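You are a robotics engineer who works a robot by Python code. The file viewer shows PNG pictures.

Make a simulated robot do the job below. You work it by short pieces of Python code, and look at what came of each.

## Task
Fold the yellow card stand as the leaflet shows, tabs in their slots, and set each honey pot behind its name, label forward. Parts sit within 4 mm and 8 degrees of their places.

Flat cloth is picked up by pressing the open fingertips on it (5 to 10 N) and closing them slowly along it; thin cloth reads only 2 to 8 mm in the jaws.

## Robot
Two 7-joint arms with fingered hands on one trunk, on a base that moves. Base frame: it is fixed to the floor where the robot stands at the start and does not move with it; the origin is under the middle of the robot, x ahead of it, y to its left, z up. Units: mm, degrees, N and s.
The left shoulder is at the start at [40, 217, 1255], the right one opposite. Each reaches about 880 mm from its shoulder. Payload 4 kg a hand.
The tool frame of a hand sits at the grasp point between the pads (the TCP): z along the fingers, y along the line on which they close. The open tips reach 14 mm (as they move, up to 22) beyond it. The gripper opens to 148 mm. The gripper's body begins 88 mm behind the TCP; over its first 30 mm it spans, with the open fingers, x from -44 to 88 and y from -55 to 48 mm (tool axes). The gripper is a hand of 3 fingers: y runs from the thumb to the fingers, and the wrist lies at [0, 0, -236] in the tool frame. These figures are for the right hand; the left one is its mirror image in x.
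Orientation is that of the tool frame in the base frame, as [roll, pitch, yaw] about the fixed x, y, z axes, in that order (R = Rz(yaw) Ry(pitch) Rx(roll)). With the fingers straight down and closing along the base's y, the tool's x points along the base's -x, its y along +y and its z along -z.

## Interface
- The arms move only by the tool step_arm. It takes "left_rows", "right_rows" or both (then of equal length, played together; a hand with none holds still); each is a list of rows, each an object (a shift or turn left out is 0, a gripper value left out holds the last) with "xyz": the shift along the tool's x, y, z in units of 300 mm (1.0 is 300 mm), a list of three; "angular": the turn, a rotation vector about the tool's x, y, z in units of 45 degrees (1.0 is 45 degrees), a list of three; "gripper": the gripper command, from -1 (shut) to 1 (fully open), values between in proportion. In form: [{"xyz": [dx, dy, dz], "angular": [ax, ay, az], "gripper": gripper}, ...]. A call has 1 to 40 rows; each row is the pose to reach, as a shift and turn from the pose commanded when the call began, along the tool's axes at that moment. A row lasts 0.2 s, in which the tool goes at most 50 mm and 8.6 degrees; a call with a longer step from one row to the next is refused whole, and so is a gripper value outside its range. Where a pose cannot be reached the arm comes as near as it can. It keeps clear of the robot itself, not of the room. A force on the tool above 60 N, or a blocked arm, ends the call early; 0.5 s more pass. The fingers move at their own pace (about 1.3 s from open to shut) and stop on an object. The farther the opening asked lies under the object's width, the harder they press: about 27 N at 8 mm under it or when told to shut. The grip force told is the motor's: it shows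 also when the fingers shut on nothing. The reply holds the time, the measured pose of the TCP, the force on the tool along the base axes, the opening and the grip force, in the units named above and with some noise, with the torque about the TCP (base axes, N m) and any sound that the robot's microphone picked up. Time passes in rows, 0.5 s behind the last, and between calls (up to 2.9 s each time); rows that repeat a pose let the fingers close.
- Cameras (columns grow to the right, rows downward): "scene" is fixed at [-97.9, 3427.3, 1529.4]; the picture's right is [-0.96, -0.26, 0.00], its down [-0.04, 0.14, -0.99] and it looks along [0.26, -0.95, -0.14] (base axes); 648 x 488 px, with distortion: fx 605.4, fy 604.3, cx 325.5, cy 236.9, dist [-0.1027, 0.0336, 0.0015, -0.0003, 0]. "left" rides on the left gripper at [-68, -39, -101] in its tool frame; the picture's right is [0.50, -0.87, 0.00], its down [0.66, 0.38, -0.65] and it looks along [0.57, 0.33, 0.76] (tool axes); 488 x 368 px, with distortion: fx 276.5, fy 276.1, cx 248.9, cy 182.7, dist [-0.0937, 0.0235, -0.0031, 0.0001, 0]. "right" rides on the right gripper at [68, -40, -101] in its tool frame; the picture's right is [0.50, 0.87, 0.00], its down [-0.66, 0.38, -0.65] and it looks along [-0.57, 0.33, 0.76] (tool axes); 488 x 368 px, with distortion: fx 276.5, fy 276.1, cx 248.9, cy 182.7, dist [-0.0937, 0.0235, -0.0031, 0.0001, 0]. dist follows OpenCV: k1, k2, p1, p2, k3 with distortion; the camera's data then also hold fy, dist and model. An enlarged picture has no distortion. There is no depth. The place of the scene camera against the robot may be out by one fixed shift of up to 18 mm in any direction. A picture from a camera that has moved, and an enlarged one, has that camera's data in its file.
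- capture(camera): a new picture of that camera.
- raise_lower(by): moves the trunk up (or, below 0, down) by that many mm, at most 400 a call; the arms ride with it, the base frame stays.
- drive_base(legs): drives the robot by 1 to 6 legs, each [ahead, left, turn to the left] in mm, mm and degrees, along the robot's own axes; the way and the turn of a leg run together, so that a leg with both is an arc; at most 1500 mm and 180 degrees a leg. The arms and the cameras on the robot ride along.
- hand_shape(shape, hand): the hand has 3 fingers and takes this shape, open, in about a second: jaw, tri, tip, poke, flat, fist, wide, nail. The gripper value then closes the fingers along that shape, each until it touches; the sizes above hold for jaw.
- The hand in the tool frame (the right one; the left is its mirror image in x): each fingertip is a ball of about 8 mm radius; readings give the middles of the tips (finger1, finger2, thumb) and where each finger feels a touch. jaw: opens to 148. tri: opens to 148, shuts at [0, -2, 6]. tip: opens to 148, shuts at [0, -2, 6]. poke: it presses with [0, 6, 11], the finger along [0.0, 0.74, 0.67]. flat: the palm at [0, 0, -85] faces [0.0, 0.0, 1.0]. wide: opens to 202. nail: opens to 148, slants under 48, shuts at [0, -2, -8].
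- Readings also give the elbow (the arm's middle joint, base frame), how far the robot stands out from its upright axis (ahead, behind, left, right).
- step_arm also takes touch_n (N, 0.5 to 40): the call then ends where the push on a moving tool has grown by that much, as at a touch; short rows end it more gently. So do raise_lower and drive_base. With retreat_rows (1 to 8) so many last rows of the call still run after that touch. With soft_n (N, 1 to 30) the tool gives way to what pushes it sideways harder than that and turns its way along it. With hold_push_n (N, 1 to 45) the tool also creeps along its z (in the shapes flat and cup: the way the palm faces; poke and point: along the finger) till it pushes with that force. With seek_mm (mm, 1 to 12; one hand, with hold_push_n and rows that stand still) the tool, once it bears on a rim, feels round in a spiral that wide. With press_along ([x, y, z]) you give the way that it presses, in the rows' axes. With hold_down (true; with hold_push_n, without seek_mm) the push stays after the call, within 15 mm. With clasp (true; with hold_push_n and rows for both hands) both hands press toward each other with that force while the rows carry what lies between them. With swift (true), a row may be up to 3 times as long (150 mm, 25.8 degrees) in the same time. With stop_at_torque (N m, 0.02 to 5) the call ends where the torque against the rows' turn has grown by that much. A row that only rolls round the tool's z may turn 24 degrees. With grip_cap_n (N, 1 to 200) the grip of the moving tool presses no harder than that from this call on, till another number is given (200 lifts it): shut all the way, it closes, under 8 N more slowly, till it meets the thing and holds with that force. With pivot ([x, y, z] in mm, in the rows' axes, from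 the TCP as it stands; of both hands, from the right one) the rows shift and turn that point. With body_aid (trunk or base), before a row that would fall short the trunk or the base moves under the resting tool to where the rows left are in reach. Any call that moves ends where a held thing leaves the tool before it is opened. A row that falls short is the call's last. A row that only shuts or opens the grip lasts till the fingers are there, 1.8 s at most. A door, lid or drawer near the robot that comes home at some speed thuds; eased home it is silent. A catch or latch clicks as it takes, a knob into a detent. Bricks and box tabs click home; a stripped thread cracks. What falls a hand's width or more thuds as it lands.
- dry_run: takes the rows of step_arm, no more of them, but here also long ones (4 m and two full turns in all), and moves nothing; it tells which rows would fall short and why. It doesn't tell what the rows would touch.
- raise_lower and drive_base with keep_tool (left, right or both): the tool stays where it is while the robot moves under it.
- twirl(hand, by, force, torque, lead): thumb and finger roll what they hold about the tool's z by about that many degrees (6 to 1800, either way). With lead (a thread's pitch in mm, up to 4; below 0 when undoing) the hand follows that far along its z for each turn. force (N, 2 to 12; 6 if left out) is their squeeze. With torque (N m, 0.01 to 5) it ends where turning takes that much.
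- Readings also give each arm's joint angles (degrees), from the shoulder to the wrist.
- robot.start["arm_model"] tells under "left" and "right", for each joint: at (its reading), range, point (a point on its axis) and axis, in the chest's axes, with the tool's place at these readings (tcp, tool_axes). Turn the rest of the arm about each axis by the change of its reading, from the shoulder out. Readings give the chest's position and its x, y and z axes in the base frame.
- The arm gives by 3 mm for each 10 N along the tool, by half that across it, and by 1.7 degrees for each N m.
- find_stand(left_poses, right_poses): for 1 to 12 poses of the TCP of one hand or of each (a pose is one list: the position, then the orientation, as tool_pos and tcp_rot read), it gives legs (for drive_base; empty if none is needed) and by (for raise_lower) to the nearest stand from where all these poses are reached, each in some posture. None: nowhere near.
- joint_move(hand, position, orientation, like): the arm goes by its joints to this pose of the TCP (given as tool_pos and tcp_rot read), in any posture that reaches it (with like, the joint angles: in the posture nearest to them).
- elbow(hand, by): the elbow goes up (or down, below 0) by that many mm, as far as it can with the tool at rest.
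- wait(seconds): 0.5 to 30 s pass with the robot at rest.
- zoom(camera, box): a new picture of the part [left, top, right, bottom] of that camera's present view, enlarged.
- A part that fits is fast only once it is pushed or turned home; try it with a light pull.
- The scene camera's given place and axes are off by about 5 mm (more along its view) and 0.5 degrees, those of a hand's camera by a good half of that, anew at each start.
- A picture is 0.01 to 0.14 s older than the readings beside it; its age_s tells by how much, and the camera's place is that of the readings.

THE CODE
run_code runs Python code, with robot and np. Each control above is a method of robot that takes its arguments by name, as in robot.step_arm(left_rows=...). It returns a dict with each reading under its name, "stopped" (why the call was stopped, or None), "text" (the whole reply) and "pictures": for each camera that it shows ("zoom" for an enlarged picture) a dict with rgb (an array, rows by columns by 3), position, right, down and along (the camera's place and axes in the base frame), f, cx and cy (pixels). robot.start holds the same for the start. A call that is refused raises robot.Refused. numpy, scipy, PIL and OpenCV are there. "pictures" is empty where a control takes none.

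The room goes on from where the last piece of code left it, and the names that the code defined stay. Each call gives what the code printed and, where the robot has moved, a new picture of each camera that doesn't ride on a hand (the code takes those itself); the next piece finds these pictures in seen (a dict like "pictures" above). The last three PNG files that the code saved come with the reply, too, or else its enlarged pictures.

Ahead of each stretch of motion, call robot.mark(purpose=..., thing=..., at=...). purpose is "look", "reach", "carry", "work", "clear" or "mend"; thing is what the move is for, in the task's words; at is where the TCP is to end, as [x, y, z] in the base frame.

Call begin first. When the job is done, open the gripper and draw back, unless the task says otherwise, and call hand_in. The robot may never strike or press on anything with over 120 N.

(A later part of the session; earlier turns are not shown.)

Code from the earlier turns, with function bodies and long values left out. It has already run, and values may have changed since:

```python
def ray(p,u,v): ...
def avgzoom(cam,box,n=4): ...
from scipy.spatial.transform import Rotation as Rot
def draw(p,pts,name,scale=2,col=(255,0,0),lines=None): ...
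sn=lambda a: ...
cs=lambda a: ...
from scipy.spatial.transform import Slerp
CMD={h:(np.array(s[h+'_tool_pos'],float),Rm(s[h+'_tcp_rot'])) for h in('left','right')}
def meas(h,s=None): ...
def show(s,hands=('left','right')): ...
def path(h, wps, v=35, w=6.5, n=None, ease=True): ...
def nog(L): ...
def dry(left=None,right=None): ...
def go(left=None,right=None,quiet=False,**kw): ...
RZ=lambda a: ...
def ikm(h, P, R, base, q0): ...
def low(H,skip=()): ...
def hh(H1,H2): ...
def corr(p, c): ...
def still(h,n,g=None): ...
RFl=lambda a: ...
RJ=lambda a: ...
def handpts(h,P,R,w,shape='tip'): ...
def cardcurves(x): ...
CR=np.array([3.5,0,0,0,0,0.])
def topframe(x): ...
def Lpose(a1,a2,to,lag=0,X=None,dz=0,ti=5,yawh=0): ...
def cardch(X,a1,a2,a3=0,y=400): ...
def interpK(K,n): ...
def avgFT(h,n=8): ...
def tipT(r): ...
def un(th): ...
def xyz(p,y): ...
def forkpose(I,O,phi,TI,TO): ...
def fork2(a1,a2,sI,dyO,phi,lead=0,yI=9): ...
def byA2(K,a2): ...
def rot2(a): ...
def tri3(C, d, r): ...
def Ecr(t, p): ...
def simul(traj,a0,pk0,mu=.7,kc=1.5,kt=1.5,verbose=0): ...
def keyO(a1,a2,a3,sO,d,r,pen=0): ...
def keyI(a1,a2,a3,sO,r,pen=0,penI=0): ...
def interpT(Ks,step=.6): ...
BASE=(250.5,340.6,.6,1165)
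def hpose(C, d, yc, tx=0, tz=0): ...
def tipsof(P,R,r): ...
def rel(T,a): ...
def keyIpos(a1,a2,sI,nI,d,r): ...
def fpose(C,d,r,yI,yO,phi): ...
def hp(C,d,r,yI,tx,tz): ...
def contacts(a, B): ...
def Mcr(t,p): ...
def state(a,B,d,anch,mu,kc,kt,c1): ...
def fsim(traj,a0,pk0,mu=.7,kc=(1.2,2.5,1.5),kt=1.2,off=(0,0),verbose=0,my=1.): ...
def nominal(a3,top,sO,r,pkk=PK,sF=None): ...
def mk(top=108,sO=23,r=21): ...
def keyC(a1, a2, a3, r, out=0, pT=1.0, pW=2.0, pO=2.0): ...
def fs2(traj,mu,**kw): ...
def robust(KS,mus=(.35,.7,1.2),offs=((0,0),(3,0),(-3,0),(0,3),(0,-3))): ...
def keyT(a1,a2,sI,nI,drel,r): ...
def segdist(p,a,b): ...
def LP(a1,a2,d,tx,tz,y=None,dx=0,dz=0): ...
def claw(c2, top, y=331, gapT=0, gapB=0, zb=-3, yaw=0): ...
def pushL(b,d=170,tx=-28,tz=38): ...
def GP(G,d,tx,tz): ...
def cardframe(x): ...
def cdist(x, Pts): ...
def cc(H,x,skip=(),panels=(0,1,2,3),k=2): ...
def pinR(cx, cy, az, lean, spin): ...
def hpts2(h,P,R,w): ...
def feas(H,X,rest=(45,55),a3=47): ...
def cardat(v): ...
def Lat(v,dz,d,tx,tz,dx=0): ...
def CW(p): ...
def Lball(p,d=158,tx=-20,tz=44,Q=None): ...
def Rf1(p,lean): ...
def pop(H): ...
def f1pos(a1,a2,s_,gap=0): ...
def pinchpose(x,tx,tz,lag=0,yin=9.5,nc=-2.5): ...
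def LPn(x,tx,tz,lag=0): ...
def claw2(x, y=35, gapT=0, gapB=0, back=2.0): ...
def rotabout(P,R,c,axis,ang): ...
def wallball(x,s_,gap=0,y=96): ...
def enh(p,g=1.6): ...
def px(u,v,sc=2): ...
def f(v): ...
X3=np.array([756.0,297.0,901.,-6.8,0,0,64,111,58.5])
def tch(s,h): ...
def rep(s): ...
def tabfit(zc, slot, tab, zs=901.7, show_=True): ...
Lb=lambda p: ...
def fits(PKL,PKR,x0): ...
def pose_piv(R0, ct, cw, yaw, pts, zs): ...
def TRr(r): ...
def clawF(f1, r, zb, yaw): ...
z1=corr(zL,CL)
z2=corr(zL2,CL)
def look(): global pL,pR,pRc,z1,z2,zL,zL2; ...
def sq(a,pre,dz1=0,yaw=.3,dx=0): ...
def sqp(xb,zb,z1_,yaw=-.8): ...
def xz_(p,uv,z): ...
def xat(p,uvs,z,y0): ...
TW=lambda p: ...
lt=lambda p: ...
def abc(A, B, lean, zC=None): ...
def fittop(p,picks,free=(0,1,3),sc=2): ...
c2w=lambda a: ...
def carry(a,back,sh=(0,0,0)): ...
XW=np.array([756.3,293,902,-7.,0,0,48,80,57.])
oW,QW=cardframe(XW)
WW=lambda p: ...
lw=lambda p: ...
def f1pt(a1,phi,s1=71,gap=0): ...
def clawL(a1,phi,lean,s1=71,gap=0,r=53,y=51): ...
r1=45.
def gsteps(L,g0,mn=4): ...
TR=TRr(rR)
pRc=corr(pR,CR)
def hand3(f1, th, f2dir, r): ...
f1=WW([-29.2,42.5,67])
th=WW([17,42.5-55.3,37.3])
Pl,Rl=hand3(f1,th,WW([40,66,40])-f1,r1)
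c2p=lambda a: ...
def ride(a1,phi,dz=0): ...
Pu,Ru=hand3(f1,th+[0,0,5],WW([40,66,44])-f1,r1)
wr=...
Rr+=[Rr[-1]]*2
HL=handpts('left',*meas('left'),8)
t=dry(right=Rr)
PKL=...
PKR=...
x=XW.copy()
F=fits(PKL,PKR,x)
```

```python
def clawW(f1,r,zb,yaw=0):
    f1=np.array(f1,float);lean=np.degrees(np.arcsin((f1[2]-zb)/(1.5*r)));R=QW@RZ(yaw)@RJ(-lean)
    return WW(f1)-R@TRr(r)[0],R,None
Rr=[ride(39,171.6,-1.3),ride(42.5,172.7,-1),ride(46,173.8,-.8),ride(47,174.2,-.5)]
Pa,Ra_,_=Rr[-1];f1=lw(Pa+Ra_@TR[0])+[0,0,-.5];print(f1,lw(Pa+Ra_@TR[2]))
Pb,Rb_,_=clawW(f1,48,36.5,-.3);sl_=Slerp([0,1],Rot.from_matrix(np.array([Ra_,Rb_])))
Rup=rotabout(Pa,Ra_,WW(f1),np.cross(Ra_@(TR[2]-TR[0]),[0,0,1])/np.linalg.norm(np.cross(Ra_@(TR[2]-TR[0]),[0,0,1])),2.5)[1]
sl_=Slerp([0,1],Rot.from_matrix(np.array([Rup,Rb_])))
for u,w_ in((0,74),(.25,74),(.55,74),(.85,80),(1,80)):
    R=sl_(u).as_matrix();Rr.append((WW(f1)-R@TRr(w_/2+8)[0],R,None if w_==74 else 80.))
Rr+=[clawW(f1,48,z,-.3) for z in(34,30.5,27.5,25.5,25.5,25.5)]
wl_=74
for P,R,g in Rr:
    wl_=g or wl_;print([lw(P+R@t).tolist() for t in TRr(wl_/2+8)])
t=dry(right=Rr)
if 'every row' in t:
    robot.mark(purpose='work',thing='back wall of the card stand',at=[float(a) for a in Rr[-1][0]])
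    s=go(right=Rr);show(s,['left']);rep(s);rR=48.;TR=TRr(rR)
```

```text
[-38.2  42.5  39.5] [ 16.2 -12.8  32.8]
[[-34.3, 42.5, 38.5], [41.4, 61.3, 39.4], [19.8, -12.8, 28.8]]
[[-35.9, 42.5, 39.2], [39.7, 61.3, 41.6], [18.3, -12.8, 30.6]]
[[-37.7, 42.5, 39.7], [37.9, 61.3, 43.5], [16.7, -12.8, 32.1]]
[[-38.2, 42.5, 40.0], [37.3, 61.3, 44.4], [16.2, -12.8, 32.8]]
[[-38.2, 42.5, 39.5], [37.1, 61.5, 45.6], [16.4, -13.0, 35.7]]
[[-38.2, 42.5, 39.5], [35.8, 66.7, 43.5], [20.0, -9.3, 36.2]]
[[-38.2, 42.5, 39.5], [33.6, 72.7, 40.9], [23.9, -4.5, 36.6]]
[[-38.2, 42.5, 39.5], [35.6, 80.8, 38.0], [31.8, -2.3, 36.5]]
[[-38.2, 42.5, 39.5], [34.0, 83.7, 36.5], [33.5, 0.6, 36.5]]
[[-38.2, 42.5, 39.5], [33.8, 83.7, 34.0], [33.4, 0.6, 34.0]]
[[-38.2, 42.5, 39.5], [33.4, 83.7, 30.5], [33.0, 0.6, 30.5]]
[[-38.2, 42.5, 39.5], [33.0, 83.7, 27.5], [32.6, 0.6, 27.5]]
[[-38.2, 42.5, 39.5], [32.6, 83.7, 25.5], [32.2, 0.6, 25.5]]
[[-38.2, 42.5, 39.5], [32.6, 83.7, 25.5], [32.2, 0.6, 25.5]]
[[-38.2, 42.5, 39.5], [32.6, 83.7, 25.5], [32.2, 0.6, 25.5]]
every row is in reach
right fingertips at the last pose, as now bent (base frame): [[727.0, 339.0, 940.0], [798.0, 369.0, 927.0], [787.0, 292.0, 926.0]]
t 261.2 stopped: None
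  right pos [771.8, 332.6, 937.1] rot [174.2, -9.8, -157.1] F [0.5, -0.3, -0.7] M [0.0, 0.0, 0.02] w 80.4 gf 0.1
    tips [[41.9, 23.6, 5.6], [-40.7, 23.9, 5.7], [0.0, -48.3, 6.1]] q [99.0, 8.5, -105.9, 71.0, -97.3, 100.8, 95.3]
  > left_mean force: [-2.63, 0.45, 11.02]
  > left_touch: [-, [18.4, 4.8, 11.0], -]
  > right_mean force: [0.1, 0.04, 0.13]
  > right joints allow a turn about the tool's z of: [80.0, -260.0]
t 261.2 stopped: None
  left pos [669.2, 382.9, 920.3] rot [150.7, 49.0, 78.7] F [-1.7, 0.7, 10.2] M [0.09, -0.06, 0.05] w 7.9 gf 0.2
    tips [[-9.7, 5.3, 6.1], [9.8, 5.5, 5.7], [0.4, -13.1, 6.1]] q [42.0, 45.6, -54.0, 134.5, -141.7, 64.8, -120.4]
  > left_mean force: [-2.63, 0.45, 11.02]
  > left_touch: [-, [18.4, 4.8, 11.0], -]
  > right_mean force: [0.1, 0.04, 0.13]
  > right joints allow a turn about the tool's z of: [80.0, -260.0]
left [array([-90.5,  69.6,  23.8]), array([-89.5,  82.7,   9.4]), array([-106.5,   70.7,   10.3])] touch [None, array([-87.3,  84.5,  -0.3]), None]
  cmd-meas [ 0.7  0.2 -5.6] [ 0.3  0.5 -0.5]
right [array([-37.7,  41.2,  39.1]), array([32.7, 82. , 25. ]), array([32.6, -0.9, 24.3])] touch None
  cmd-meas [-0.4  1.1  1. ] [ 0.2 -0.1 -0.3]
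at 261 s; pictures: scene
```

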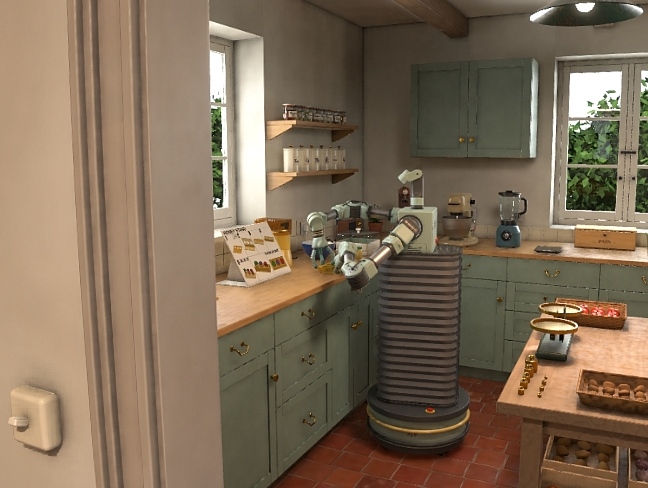

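```python
look()
```

```text
at 261 s; pictures: b.png, r.png, a.png
```

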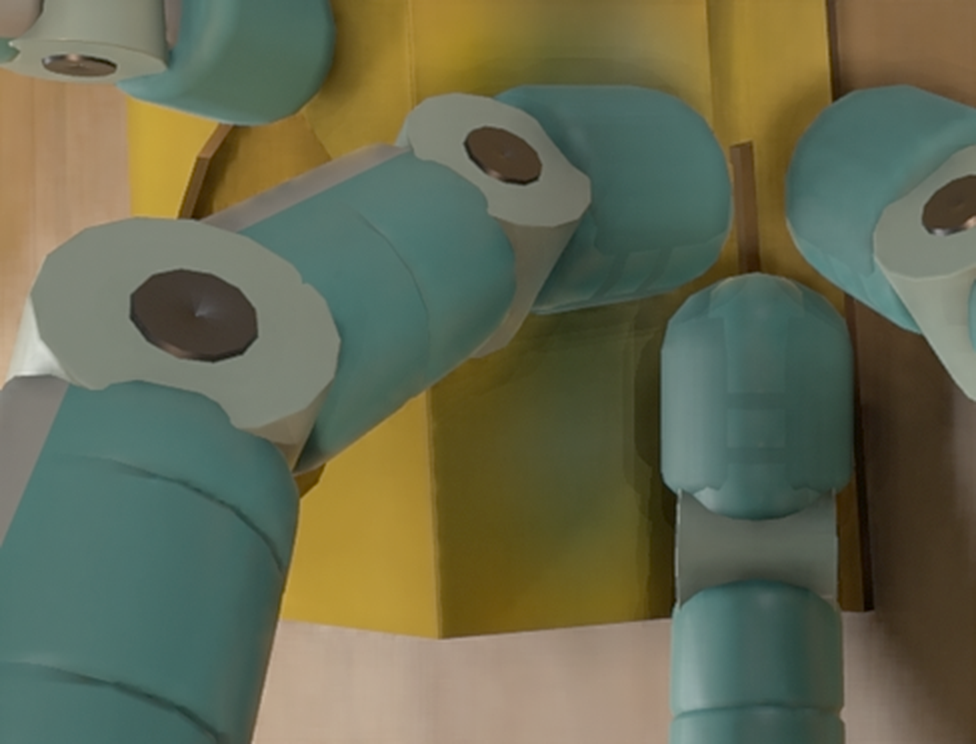

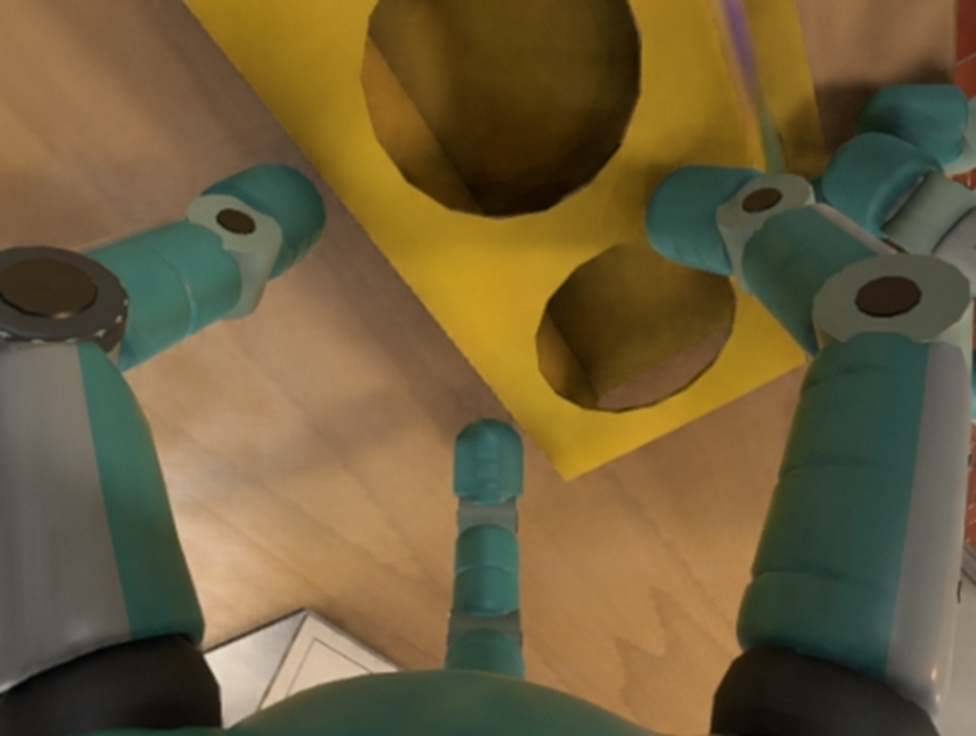

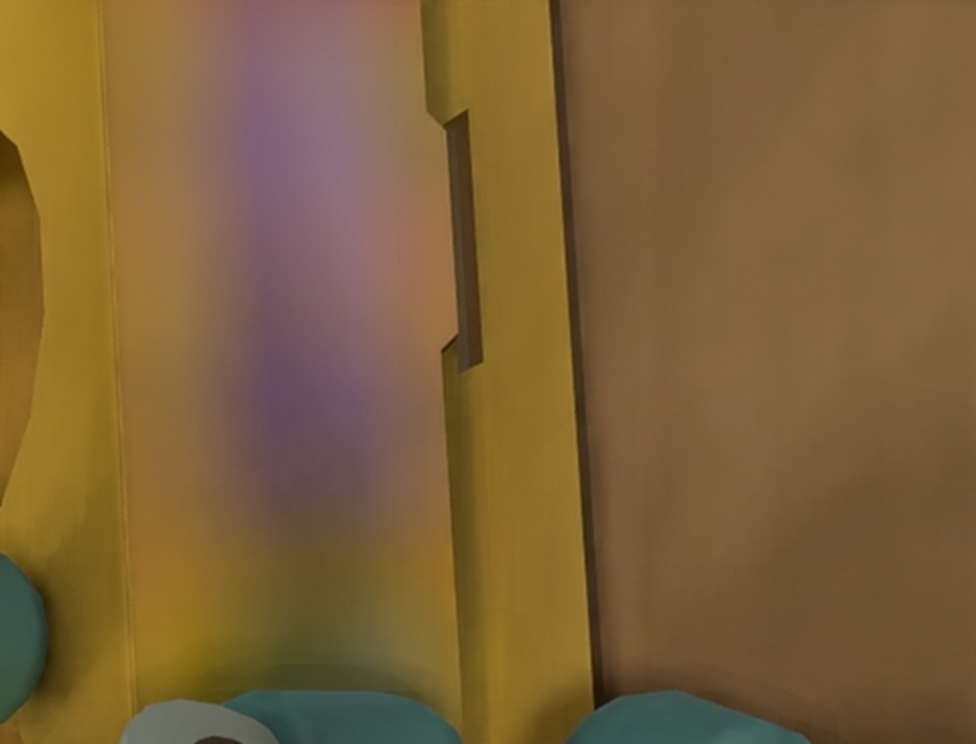

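```python
PKL=[(z1,2,[('c0',548,0),('c0',594,700),('c3',101,0),('c3',133,705),('c4',420,0),('c4',442,355),('c4',461,690),('sM',444,125),('sM',468,109),('sM',483,362),('sM',459,373),('hM',18,145),('hM',40,220),('hM',44,310)]),
 (z2,2,[('c0',825,0),('c0+bL',863,610),('c3',411,0),('c3+tL',441,638),('tL',283,620),('fL',672,618),('c4',705,0),('c2',127,105),('c2',132,220),('hL',220,125),('hL',197,157),('hL',178,219),('hL',305,113),('hL',330,158),('sL',730,147),('sL',752,142),('sL',760,272)])]
PKR=[(pRc,2,[('hM',641,70),('hM',500,216),('hM',361,70),('hM',405,185),('hM',590,183),('hL',537,340),('hL',610,411),('hL',735,310),('hL',700,372),('hL',575,275),('c2',184,0),('c2',320,172),('c2',500,405),('c2+tL',567,480),('tL',808,360),('c3',708,0),('c3',762,165),('c1',368,35),('c1',472,192),('c1+bL',598,398),('bL',722,330),('c0',795,0),('c0',824,150)])]
x=XW.copy();x[6:]=50,127,55
F=fits(PKL,PKR,x)
tabfit(z1,[(444,125),(468,109),(483,362),(459,373)],[(446,128),(458,335),(427,111),(442,350)])
for k in 'LR':
    C=cardcurves(F[k]);print(k,[(n,lw(C[n][12]),lw(C[n][21])) for n in('c0','c1','c2','c3','c4')])
```

```text
L [754.4 294.9 902.   -7.1   0.    0.   58.5 117.9  58.8] 0.64 top 176.4 c4 [-82.6   6.3]
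L [754.3 294.9 903.5  -7.2  -0.2   1.   52.2 124.2  51.6] 0.35 top 176.4 c4 [-82.8   6.7]
R [752.5 292.8 902.   -7.5   0.    0.   50.2 126.2  55. ] 1.47 top 176.4 c4 [-80.5   4.7]
R [751.9 292.6 903.3  -7.6  -0.3   1.2  47.8 127.9  55. ] 1.14 top 175.7 c4 [-79.7   5. ]
LR [753.3 293.5 902.   -7.7   0.    0.   51.1 124.9  44.4] 1.76 top 176.0 c4 [-85.3   9.9]
LR [752.5 293.3 904.3  -8.3  -1.1   0.5  49.3 127.2  47. ] 1.51 top 176.4 c4 [-83.4   7.4]
slot [array([-81. , -12.5,  -0.3]), array([-84.7, -12.4,  -0.3]), array([-84.6,  15.7,  -0.3]), array([-81. ,  15.6,  -0.3])] tab tip x,z,hw / root [-0.5  2.3 11.5  0.6  3.8 13.2] [-0.3  0.   0.3 -0.  -0.   0.   0.  -0. ]
L [('c0', array([-96.7,   1.9,  -0.1]), array([-96.4,  84.4,  -0.3])), ('c1', array([-2.2,  1.7,  1.5]), array([-2. , 84.2,  1.3])), ('c2', array([17.3,  1.7, 27.6]), array([17.6, 84.2, 27.4])), ('c3', array([-63.8,   1.9,  31.4]), array([-63.5,  84.4,  31.1])), ('c4', array([-85.1,   1.9,   6.8]), array([-84.9,  84.4,   6.6]))]
R [('c0', array([-98.8,   0.1,  -0.7]), array([-97.9,  82.6,  -1.1])), ('c1', array([-4.3, -1. ,  1.3]), array([-3.4, 81.5,  0.9])), ('c2', array([17. , -1.1, 25.9]), array([17.9, 81.4, 25.6])), ('c3', array([-64. ,  -0.2,  30.2]), array([-63.1,  82.3,  29.9])), ('c4', array([-84.1,  -0.1,   4.6]), array([-83.2,  82.4,   4.3]))]
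at 261 s; pictures: none, as the robot has not moved
```

```python
oC,QC=cardframe(X3)
L=[Lb(p) for p in([-87.5,79.8,6.5],[-87.8,79.8,9.5],[-88.5,79.5,11.3],[-89.6,79,11.2],[-89.6,79,9.3],[-89.6,79,6.8],[-89.6,79,4.5])]
def sw(a,h=4.5,pre=0,gap=0,yaw=.2):
    c2=np.array([-2.7+33*cs(a),.7+33*sn(a)]);B=c2+[7.4+gap-pre,3.1+.6]
    fz=.22*(c2[1]+9.9)+.78*(9.6+h+34.5*sn(a))+.6
    return clawW([B[0]-np.sqrt(72**2-(fz-B[1])**2),43.5,fz],48,B[1],yaw)
Rr=[clawW([-38.2,42.5,z],48,zb,-.3) for z,zb in((39.5,25.5),(40,26),(40.7,26.7),(41.2,27.5),(41.2,28),(41.2,28.5),(41.2,29))]
Rr+=[sw(50.5,5.2,gap=g_) for g_ in(5,2.5,.3)]+[sw(a,4.7,pre=p_) for a,p_ in((52,.8),(56,1.2),(60,1.3),(64,1.4),(68,1.5),(71,1.6),(72,1.6),(72,1.6),(72,1.6))]
L+=[L[-1]]*(len(Rr)-len(L))
for r_ in Rr[6:]: print([lw(r_[0]+r_[1]@t).tolist() for t in TR])
r_=sw(90,0,pre=3);print(hh(handpts('left',*L[-1][:2],8),handpts('right',*r_[:2],80)))
t=dry(left=L,right=Rr)
if 'every row' in t:
    robot.mark(purpose='work',thing='walls of the card stand',at=[float(a) for a in Rr[-1][0]])
    s=go(left=L,right=Rr);rep(s)
```

```text
[[-38.2, 42.5, 41.2], [33.0, 83.7, 29.0], [32.5, 0.6, 29.0]]
[[-40.5, 43.5, 40.8], [30.5, 85.3, 29.9], [30.8, 2.2, 29.9]]
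[[-43.0, 43.5, 40.8], [28.0, 85.3, 29.9], [28.3, 2.2, 29.9]]
[[-45.2, 43.5, 40.8], [25.8, 85.3, 29.9], [26.1, 2.2, 29.9]]
[[-47.0, 43.5, 41.0], [24.1, 85.3, 30.4], [24.4, 2.2, 30.4]]
[[-49.3, 43.5, 42.4], [21.8, 85.3, 31.8], [22.1, 2.2, 31.8]]
[[-51.3, 43.5, 43.7], [19.8, 85.3, 33.0], [20.0, 2.2, 33.0]]
[[-53.4, 43.5, 44.8], [17.6, 85.3, 34.1], [17.9, 2.2, 34.1]]
[[-55.6, 43.5, 45.8], [15.4, 85.3, 35.0], [15.7, 2.2, 35.0]]
[[-57.3, 43.5, 46.4], [13.7, 85.3, 35.6], [14.0, 2.2, 35.6]]
[[-57.9, 43.5, 46.6], [13.1, 85.3, 35.8], [13.4, 2.2, 35.8]]
[[-57.9, 43.5, 46.6], [13.1, 85.3, 35.8], [13.4, 2.2, 35.8]]
[[-57.9, 43.5, 46.6], [13.1, 85.3, 35.8], [13.4, 2.2, 35.8]]
(20.4, 'fB1', 'fA2')
every row is in reach
left fingertips at the last pose, as now bent (base frame): [[673.0, 374.0, 921.0], [676.0, 387.0, 906.0], [658.0, 377.0, 908.0]]
right fingertips at the last pose, as now bent (base frame): [[704.0, 343.0, 948.0], [780.0, 375.0, 937.0], [770.0, 293.0, 937.0]]
t 265.3 stopped: None
  left pos [669.0, 384.3, 920.0] rot [150.6, 48.9, 78.9] F [0.5, 2.1, 8.6] M [0.08, -0.12, 0.03] w 8.0 gf 0.1
    tips [[-9.7, 5.3, 6.1], [9.8, 5.5, 5.7], [0.4, -13.1, 6.1]] q [41.9, 45.7, -54.1, 134.9, -142.3, 65.0, -120.1]
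  right pos [753.9, 336.3, 945.3] rot [175.2, -7.8, -156.9] F [2.3, -1.3, 1.8] M [0.06, -0.07, -0.07] w 80.4 gf 0.0
    tips [[41.1, 24.6, 6.8], [-41.5, 23.2, 5.1], [0.0, -48.3, 6.1]] q [100.5, 10.5, -104.4, 79.5, -98.9, 98.5, 102.6]
  > left_mean force: [1.04, 1.87, 8.36]
  > left_touch: [-, [17.4, 4.4, 11.0], -]
  > right_mean force: [2.19, -0.8, 0.98]
  > right_touch: [-, [-38.0, 25.5, 10.7], -]
  > left joints allow a turn about the tool's z of: [110.0, -340.0]
  > right joints allow a turn about the tool's z of: [70.0, -270.0]
left [array([-90.8,  71. ,  23.5]), array([-89.9,  84.2,   9.1]), array([-106.8,   72. ,   10. ])] touch [None, array([-88.1,  85.2,   0. ]), None]
  cmd-meas [-1.5 -1.7 -5.1] [ 0.6  0.3 -0.4]
right [array([-56. ,  43.6,  44.2]), array([15.7, 83.5, 34.6]), array([15. ,  0.8, 33.3])] touch [None, array([10.7, 83.7, 29.7]), None]
  cmd-meas [-1.7  1.2  2. ] [ 0.5 -0.3 -0.4]
at 265 s; pictures: scene
```

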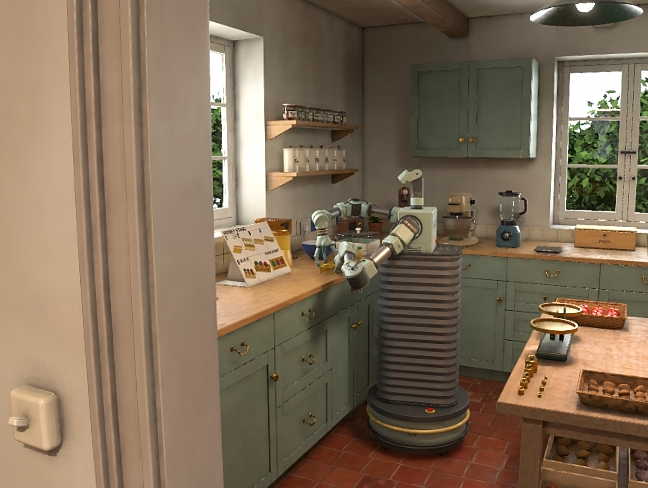

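```python
look()
```

```text
at 265 s; pictures: b.png, r.png, a.png
```

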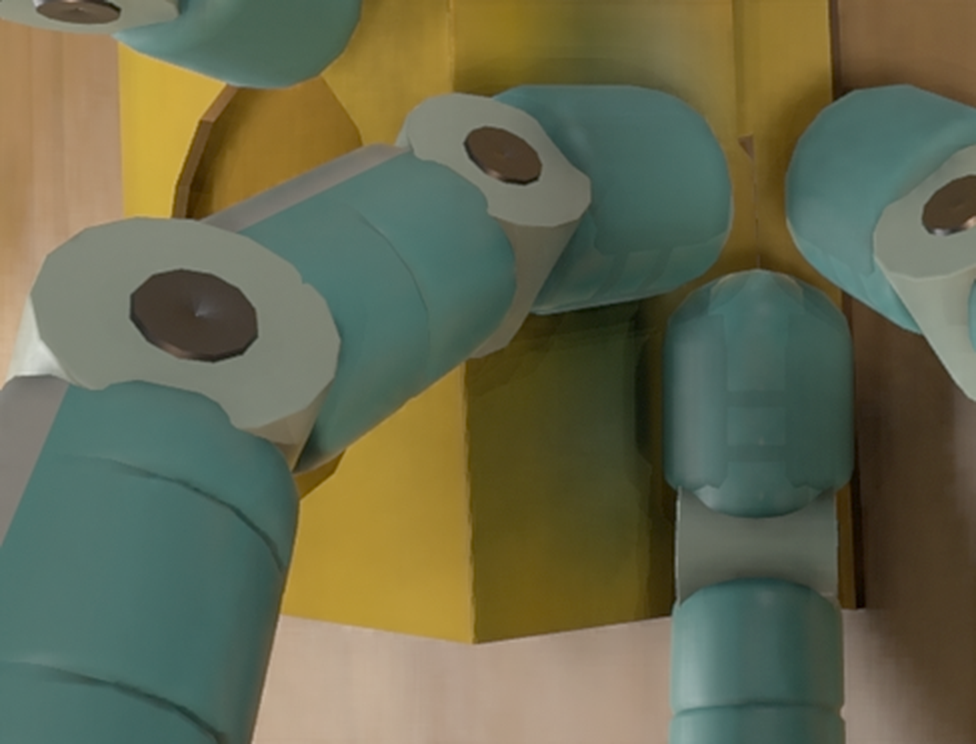

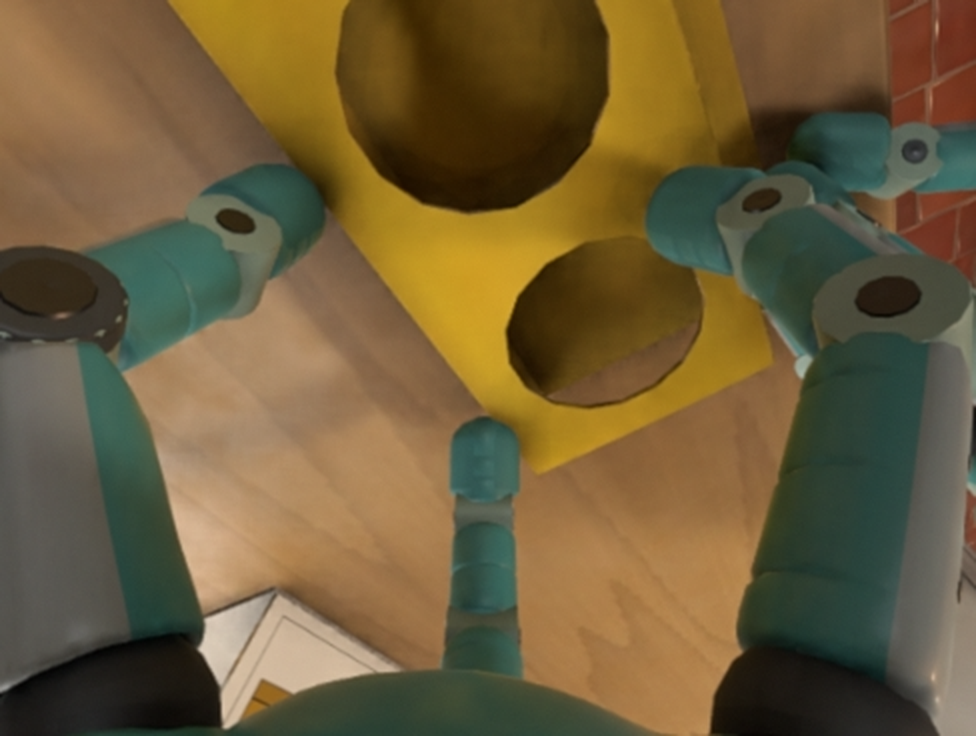

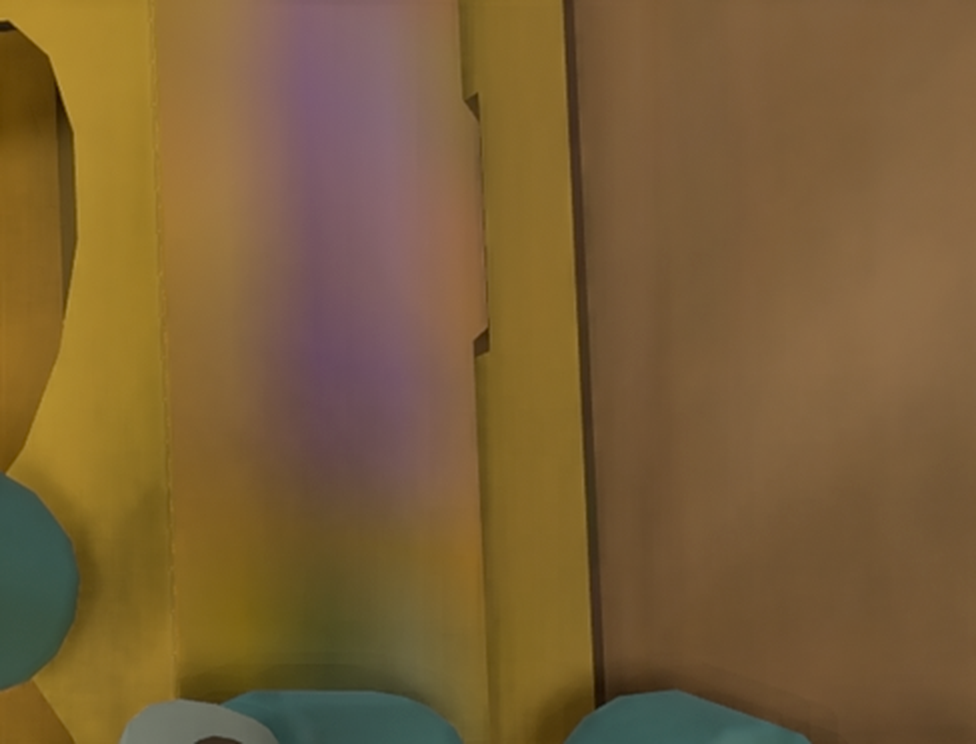

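```python
PKL=[(z1,2,[('c0',563,0),('c0',595,700),('c3',151,0),('c3',180,740),('c4',458,0),('c4',474,345),('c4',488,690),('sM',479,93),('sM',489,350),('sM',475,357),('hM',10,20),('hM',50,56),('hM',73,130),('hM',77,240),('hM',58,355)]),
 (z2,2,[('c0',828,0),('c0+bL',856,607),('c3',451,0),('c3+tL',474,644),('tL',282,614),('fL',672,617),('c4',733,0),('c2',118,45),('c2',123,220),('hL',228,86),('hL',200,120),('hL',177,180),('hL',320,76),('hL',360,135),('sL',752,136)])]
PKR=[(pRc,2,[('hM',609,70),('hM',470,212),('hM',336,70),('hM',378,183),('hM',560,183),('hL',506,335),('hL',590,407),('hL',704,310),('hL',672,372),('hL',550,265),('c2',168,0),('c2',295,165),('c2',490,415),('c2+tL',539,473),('tL+c3',772,366),('c3',672,0),('c3',720,165),('bL',547,397),('bL',697,323),('c0',720,0),('c0',757,165)])]
x=XW.copy();x[6:]=72,108,72
F=fits(PKL,PKR,x)
tabfit(z1,[(456,107),(479,93),(489,350),(466,361)],[(479,122),(487,330),(464,100),(473,341)])
for k in 'LR':
    C=cardcurves(F[k]);print(k,[(n,lw(C[n][12]),lw(C[n][21])) for n in('c0','c1','c2','c3','c4')])
```

```text
L [751.6 294.7 902.   -8.3   0.    0.   72.3 106.5  70.8] 0.63 top 178.8 c4 [-82.6   2.3]
L [752.3 294.4 902.7  -8.5  -0.2   1.   72.4 106.1  70.3] 0.29 top 178.5 c4 [-83.1   3. ]
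R [751.7 290.8 902.   -9.    0.    0.   73.4 105.6  72. ] 1.18 top 179.0 c4 [-82.4   1.9]
R [751.8 291.  901.5  -9.   -0.3  -0.3  73.5 105.2  72. ] 0.92 top 178.7 c4 [-82.7   2.5]
LR [751.1 292.9 902.   -9.    0.    0.   70.9 108.3  70. ] 1.8 top 179.1 c4 [-82.1   1.7]
LR [751.6 292.6 902.1  -9.4  -1.    0.5  72.  106.4  69.9] 1.5 top 178.3 c4 [-83.1   3.2]
slot [array([-84.3, -10.4,  -0.3]), array([-87.7, -10.2,  -0.3]), array([-86.9,  17.4,  -0.3]), array([-83.5,  17.3,  -0.3])] tab tip x,z,hw / root [-1.  -0.6 11.4 -0.6  1.3 13.1] [-1.3  0.1  1.3 -0.1 -1.6  0.1  1.6 -0.1]
L [('c0', array([-98.6,   3.4,  -1. ]), array([-96.5,  85.8,  -1.4])), ('c1', array([-4.2,  0.9,  0.7]), array([-2. , 83.4,  0.4])), ('c2', array([ 5.1,  0.8, 32. ]), array([ 7.3, 83.3, 31.6])), ('c3', array([-76. ,   2.9,  32.7]), array([-73.9,  85.4,  32.3])), ('c4', array([-87.3,   3.1,   2.2]), array([-85.1,  85.6,   1.8]))]
R [('c0', array([-98.7,   0.8,  -0. ]), array([-95.8,  83.3,  -0.4])), ('c1', array([-4.2, -2.5, -0.5]), array([-1.3, 79.9, -0.8])), ('c2', array([ 5.2, -2.7, 30.8]), array([ 8.1, 79.8, 30.4])), ('c3', array([-75.9,   0.2,  33. ]), array([-73. ,  82.6,  32.6])), ('c4', array([-86.8,   0.4,   2.4]), array([-83.9,  82.9,   2. ]))]
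at 265 s; pictures: none, as the robot has not moved
```

```python
P0,R0=CMD['left'];cL=WW([-88.5,85,-5])
L=[rotabout(P0,R0,cL,QW[:,1],a)+(None,) for a in(-2.5,-5,-5,-5,-5,-5,-5,-5)]
P0,R0=CMD['right']
Pe,Re,_=clawW([-70.2,44.5,48],48,36.3,-.5)
print([lw(P0+R0@t) for t in TR],[lw(Pe+Re@t) for t in TR])
Rr=still('right',3)+[(Pe,Re,None)]*5
t=dry(left=L,right=Rr)
if 'every row' in t:
    robot.mark(purpose='work',thing='walls of the card stand',at=[float(a) for a in Pe])
    s=go(left=L,right=Rr);rep(s)
```

```text
[array([-57.9,  43.5,  46.6]), array([13.1, 85.3, 35.8]), array([13.4,  2.2, 35.8])] [array([-70.2,  44.5,  48. ]), array([ 1.2, 85.4, 36.3]), array([ 0.5,  2.3, 36.3])]
every row is in reach
left fingertips at the last pose, as now bent (base frame): [[671.0, 374.0, 921.0], [675.0, 387.0, 906.0], [657.0, 377.0, 906.0]]
right fingertips at the last pose, as now bent (base frame): [[693.0, 346.0, 949.0], [769.0, 376.0, 937.0], [757.0, 295.0, 937.0]]
t 267.5 stopped: None
  left pos [664.3, 383.3, 918.7] rot [143.3, 48.3, 73.2] F [-2.2, 1.8, 9.7] M [0.15, -0.1, 0.16] w 8.0 gf 0.0
    tips [[-9.7, 5.3, 6.1], [10.6, 4.8, 4.8], [0.4, -13.1, 6.1]] q [38.8, 46.5, -53.9, 136.8, -147.2, 62.0, -120.2]
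  right pos [743.1, 337.0, 947.5] rot [175.5, -7.8, -157.8] F [7.3, -3.7, 2.2] M [0.0, -0.19, -0.24] w 80.4 gf 0.0
    tips [[41.1, 24.6, 6.8], [-43.0, 23.0, 5.0], [0.0, -48.3, 6.1]] q [100.7, 11.2, -104.0, 82.2, -99.1, 98.4, 105.7]
  > left_mean force: [-1.72, 1.89, 9.71]
  > left_touch: [-, [17.4, 4.4, 10.5], -]
  > right_mean force: [5.89, -2.69, 1.9]
  > right_touch: [-, [-41.4, 26.0, 12.8], [4.3, -45.6, 11.3]]
  > left joints allow a turn about the tool's z of: [90.0, -340.0]
  > right joints allow a turn about the tool's z of: [70.0, -270.0]
  > heard: click, click, click
left [array([-95.9,  69.4,  22.8]), array([-94.6,  83.5,   8.1]), array([-110.6,   70.5,    7.9])] touch [None, array([-91.4,  83.9,  -0.1]), None]
  cmd-meas [ 1.7 -0.5 -4.8] [ 0.3  0.3 -0.5]
right [array([-66.8,  43.8,  46.3]), array([ 7. , 83. , 36.5]), array([ 3.6, -0.2, 35.7])] touch [None, array([ 3. , 84.9, 29.3]), array([-2.2,  0.1, 31.4])]
  cmd-meas [-3.1  2.4  0.6] [-0.1  0.3 -0.6]
at 268 s; pictures: scene
```

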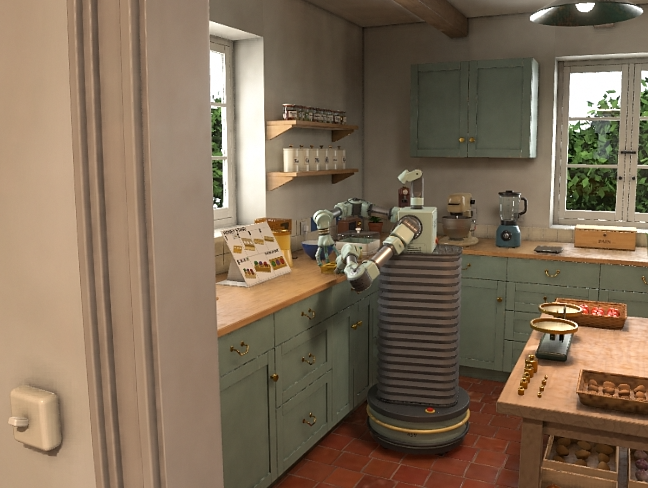

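```python
look()
```

```text
at 268 s; pictures: b.png, r.png, a.png
```

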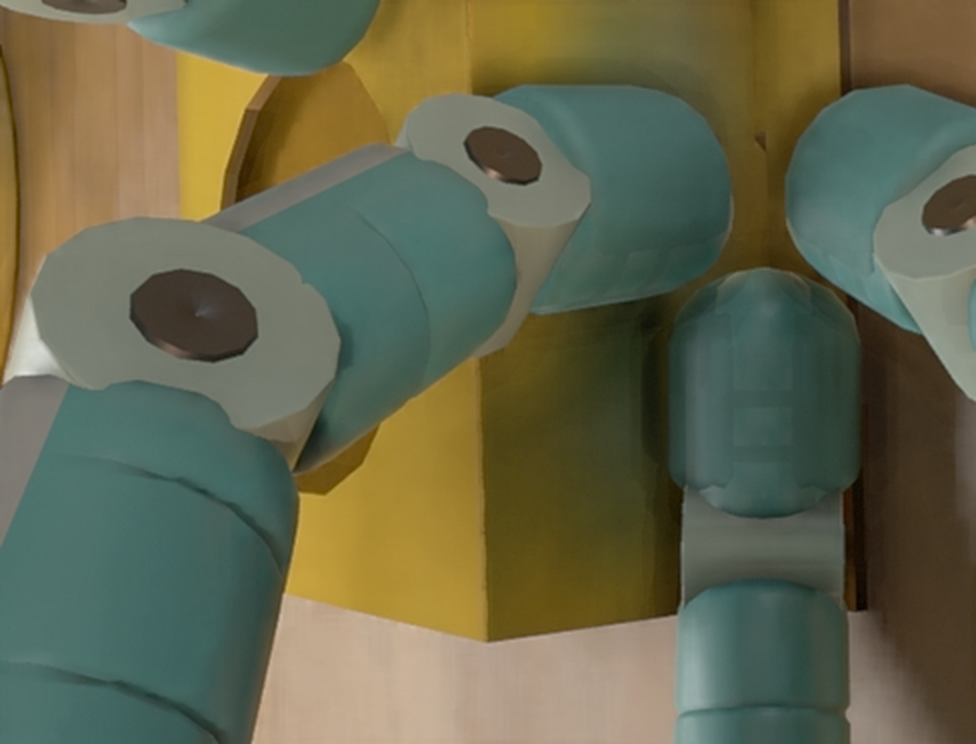

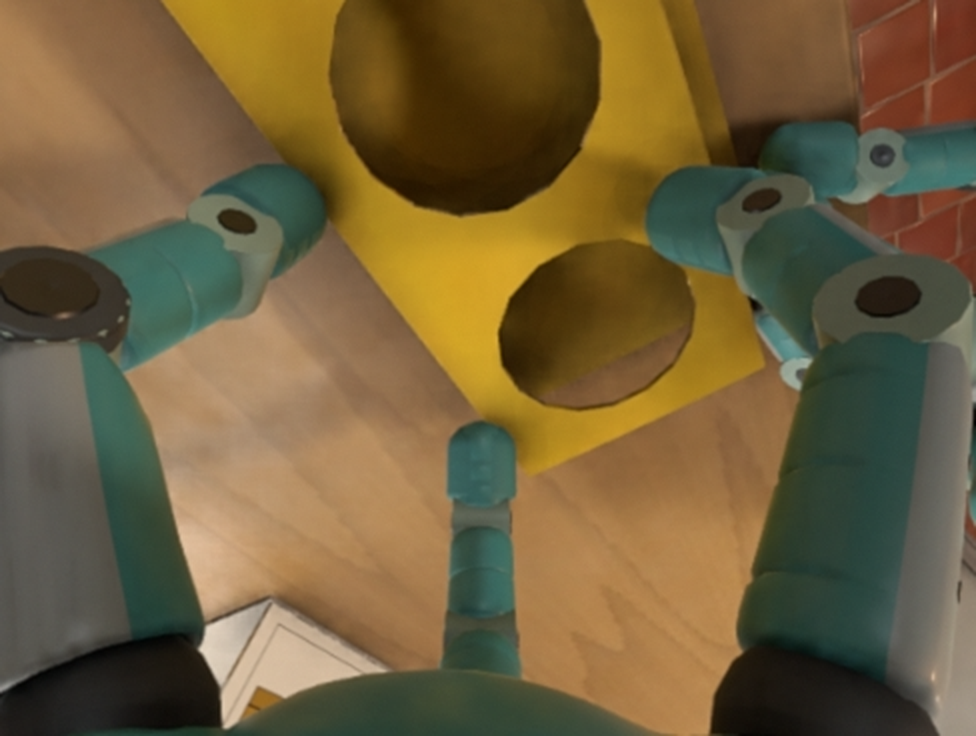

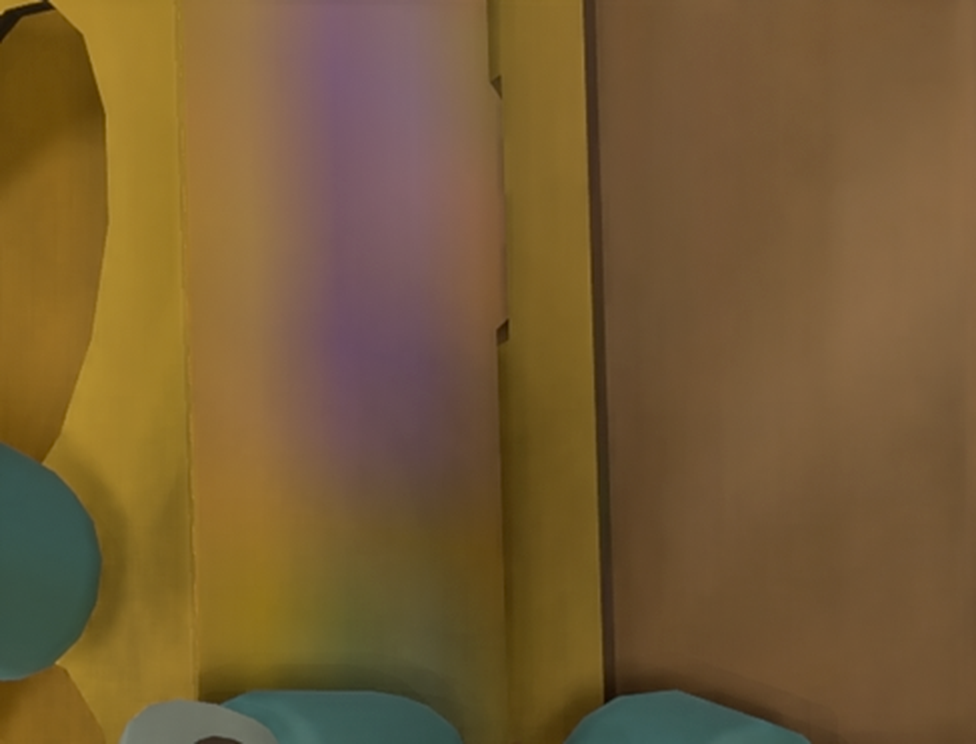

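```python
zA=avgzoom('right',[290,0,400,85],4);zAc=corr(zA,CR)
PKL=[(z1,2,[('c0',583,0),('c0',605,700),('c3',178,0),('c3',198,690),('c4',487,0),('c4',497,335),('c4',505,690),('sM',501,75),('sM',509,338),('sM',497,345),('hM',50,2),('hM',84,32),('hM',105,110),('hM',107,220),('hM',92,335)]),
 (z2,2,[('c0',837,0),('c0+bL',856,611),('c3',468,0),('c3+tL',486,642),('tL',286,595),('fL',678,615),('c2',177,55),('c2',180,218),('hL',268,76),('hL',244,110),('hL',225,180),('hL',345,61),('hL',378,110),('hL',325,494),('hL',360,466),('sL',765,131)])]
PKR=[(pRc,2,[('hM',602,70),('hM',463,214),('hM',330,70),('hM',372,185),('hM',553,185),('hL',498,338),('hL',582,409),('hL',696,312),('hL',664,374),('hL',543,268),('c2',161,0),('c2',288,165),('c2',482,420),('c2+tL',533,475),('tL+c3',765,368),('c3',663,0),('c3',712,165),('bL',538,396),('bL',688,322),('c0',692,0),('c0',733,165)])]
x=F['LR'].copy();x[6:]=80,100,80
F=fits(PKL,PKR,x)
for k in 'LR':
    C=cardcurves(F[k]);print(k,[(n,lw(C[n][12]),lw(C[n][21])) for n in('c0','c1','c2','c3','c4')])
draw(enh(zA,1.2),None,'a.png',2)
```

```text
L [747.9 290.8 902.1 -11.1  -1.    0.5  82.1  94.9  76.2] 1.98 top 177.0 c4 [-86.    5.5]
L [746.1 292.4 905.4 -10.2  -0.4   1.1  78.8  99.9  76.1] 0.38 top 178.7 c4 [-83.4   2.5]
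R [744.6 290.4 902.1 -10.3  -1.    0.5  78.6  97.8  80. ] 1.3 top 176.4 c4 [-82.2   5.5]
R [744.9 289.8 903.2 -10.5  -0.8   0.4  80.   97.8  80. ] 0.97 top 177.8 c4 [-82.3   3.4]
LR [747.8 290.5 902.1 -10.7  -1.    0.5  83.9  92.6  77.3] 2.46 top 176.4 c4 [-86.7   6.3]
LR [745.4 290.8 904.7 -11.1  -1.1   0.5  80.2  98.1  77. ] 1.72 top 178.3 c4 [-83.8   3.1]
L [('c0', array([-104.4,    3.5,    1.6]), array([-99.7,  85.9,   1.1])), ('c1', array([-10. ,  -1.8,   3.4]), array([-5.4, 80.6,  2.9])), ('c2', array([-4.3, -1.9, 35.5]), array([ 0.3, 80.5, 35. ])), ('c3', array([-85.4,   2.7,  35.8]), array([-80.7,  85. ,  35.3])), ('c4', array([-93.3,   2.9,   4.3]), array([-88.7,  85.3,   3.8]))]
R [('c0', array([-105.2,    1.1,    0.6]), array([-100.2,   83.5,   -0.5])), ('c1', array([-10.9,  -4.6,   1.2]), array([-5.9, 77.8,  0.1])), ('c2', array([-5.4, -4.5, 33.4]), array([-0.4, 77.9, 32.2])), ('c3', array([-86.4,   0.5,  35.9]), array([-81.4,  82.8,  34.8])), ('c4', array([-93.1,   0.5,   4.1]), array([-88.1,  82.8,   3. ]))]
at 268 s; pictures: a.png
```

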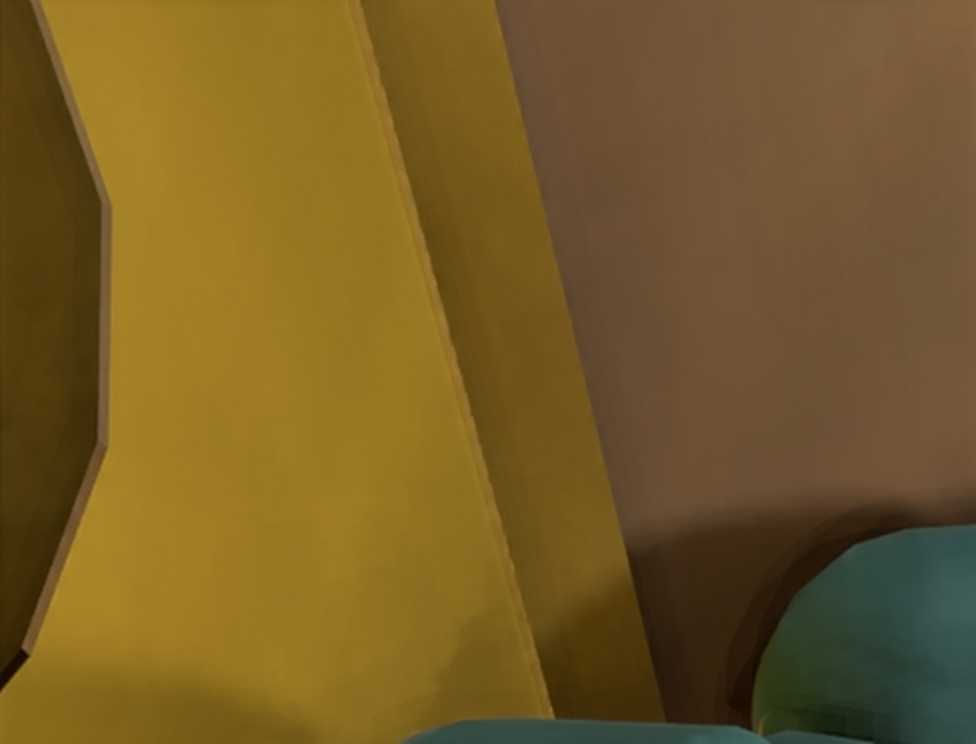

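```python
Pm,Rm_=meas('right')
def intool(u,v,dirn,off):
    o,d=ray(pRc,*px(u,v));o=Rm_.T@(o-Pm);d=Rm_.T@d
    e=np.array([dirn[0],dirn[1],0]);n=np.array([-dirn[1],dirn[0],0]);n=n*np.sign(n@o)
    p=o+d*(off-n@o)/(n@d);return round(float(p@e),1),round(float(p[2]),1)
print(Rm_.T@(pRc['position']-Pm))
for nm,pts in(('r48',(((283,205),(235,222),(48,288)),((688,215),(762,199),(888,296)))),('r56',(((248,188),(203,206),(32,288)),((722,200),(797,186),(911,294)))),('r65',(((207,168),(160,187),(10,288)),((760,180),(829,175),(932,294)))),('r77',(((150,140),(96,158),(18,288)),((862,130),(877,156),(912,292))))):
    for dirn,pp in zip(((0,-1),(.866,.5)),pts):
        print(nm,dirn,'tip',intool(*pp[0],dirn,0),'DIP',intool(*pp[1],dirn,8.5),'PIP',intool(*pp[2],dirn,10))
```

```text
[  71.18  -35.68 -103.26]
r48 (0, -1) tip (52.1, 16.0) DIP (55.4, -11.0) PIP (68.3, -45.1)
r48 (0.866, 0.5) tip (53.4, 8.9) DIP (64.4, -11.4) PIP (67.9, -47.0)
r56 (0, -1) tip (60.5, 16.2) DIP (61.5, -10.6) PIP (69.7, -46.1)
r56 (0.866, 0.5) tip (61.0, 8.5) DIP (70.3, -12.4) PIP (70.1, -48.2)
r65 (0, -1) tip (70.1, 16.5) DIP (69.2, -10.7) PIP (71.5, -47.5)
r65 (0.866, 0.5) tip (69.7, 9.3) DIP (75.4, -13.5) PIP (71.8, -49.5)
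r77 (0, -1) tip (83.1, 17.0) DIP (80.4, -10.7) PIP (70.8, -47.0)
r77 (0.866, 0.5) tip (91.5, 9.9) DIP (83.0, -14.3) PIP (70.3, -48.0)
at 268 s; pictures: none, as the robot has not moved
```

```python
oT=WW([-44.2,-.8,35]);QT=RZ(-10.4)
XL=np.r_[TW([40.6-6.4,0,0])[:2],902.3,-10.4,0,0,79.5,99.3,78.5]
r2=44.
def hook(d=(0,0,0),dA=0,dB=0,dC=0):
    # finger2 under the left end, finger1 over the top, thumb on the back edge (top frame)
    zA,zB,zC=-12+dA,14.3+dB,5+dC;T=TRr(r2);sep=np.linalg.norm(T[0]-T[1]);dy=np.sqrt(sep**2-(zB-zA)**2)
    e=np.array([0,dy,zA-zB])/sep;n=np.array([0,-e[2],e[1]]);k=(zC-(zA+zB)/2)/n[2]/(1.5*r2);b=np.array([np.sqrt(1-k*k),0,0])+k*n
    Cc=np.array([45.6,0,zC]);M=Cc-b*1.5*r2;sh=np.array([0,112-(M+e*sep/2)[1],0])+np.array(d,float)
    R=QT@np.stack([-e,-b,np.cross(e,b)],1);return TW(Cc+sh)-R@T[2],R,None
P,R,_=hook();print([lt(P+R@t) for t in TRr(r2)],np.linalg.det(R).round(2),R[:,2].round(2))
HL=handpts('left',*meas('left'),8);q0=np.array(s['right_joint angles'],float)
for nm,a in(('hook',hook()),('out',hook((3,11,1))),('up',hook((3,11,28))),('pulled',hook(dA=12,dB=12)),('shear',hook((-7,0,0),dA=4,dB=4)),('press',hook((-7,0,0),dA=-7,dB=-7))):
    H=handpts('right',*a[:2],72);q,e,el=ikm('right',*a[:2],BASE,[102,9,-106,95,-113,88,60])
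    print(nm,hh(HL,H),cc(H,XL,k=3),low(H)[:1],q.round(),round(e,1))
```

```text
[array([-20.3,  40.5,  14.3]), array([-20.3, 112. , -12. ]), array([45.6, 77.7,  5. ])] 1.0 [-0.   -0.35 -0.94]
hook (19.4, 'fA1', 'fB2') [(-0.5, 'fB2', 2), (1.3, 'th2', 1), (1.3, 'th2', 2)] [('fB2', 16.4)] [ 106.   -8. -115.   75. -106.  109.   52.] 0.0
out (23.8, 'fA1', 'fB2') [(4.1, 'th2', 1), (4.1, 'th2', 2), (7.4, 'fB2', 2)] [('fB2', 17.4)] [ 105.  -10. -115.   72. -106.  109.   50.] 0.0
up (36.3, 'fA1', 'fB2') [(13.3, 'fB2', 2), (22.5, 'fB2', 3), (28.2, 'th2', 1)] [('fB2', 44.4)] [ 108.  -10. -114.   72. -105.  112.   48.] 0.0
pulled (24.7, 'fA1', 'fB2') [(-5.7, 'fB2', 2), (1.2, 'th2', 1), (1.2, 'th2', 2)] [('fB2', 28.6)] [ 104.   -9. -114.   64. -101.  116.   39.] 0.0
shear (14.2, 'fA1', 'fB2') [(-2.8, 'fB2', 2), (-1.2, 'th2', 1), (-1.2, 'th2', 2)] [('fB2', 20.5)] [ 105.   -8. -114.   73. -104.  111.   50.] 0.0
press (10.1, 'fA1', 'fB1') [(-0.9, 'th2', 1), (-0.9, 'th2', 2), (0.0, 'fA2', 2)] [('fB2', 9.4)] [ 107.   -9. -115.   83. -110.  106.   61.] 0.0
at 268 s; pictures: none, as the robot has not moved
```

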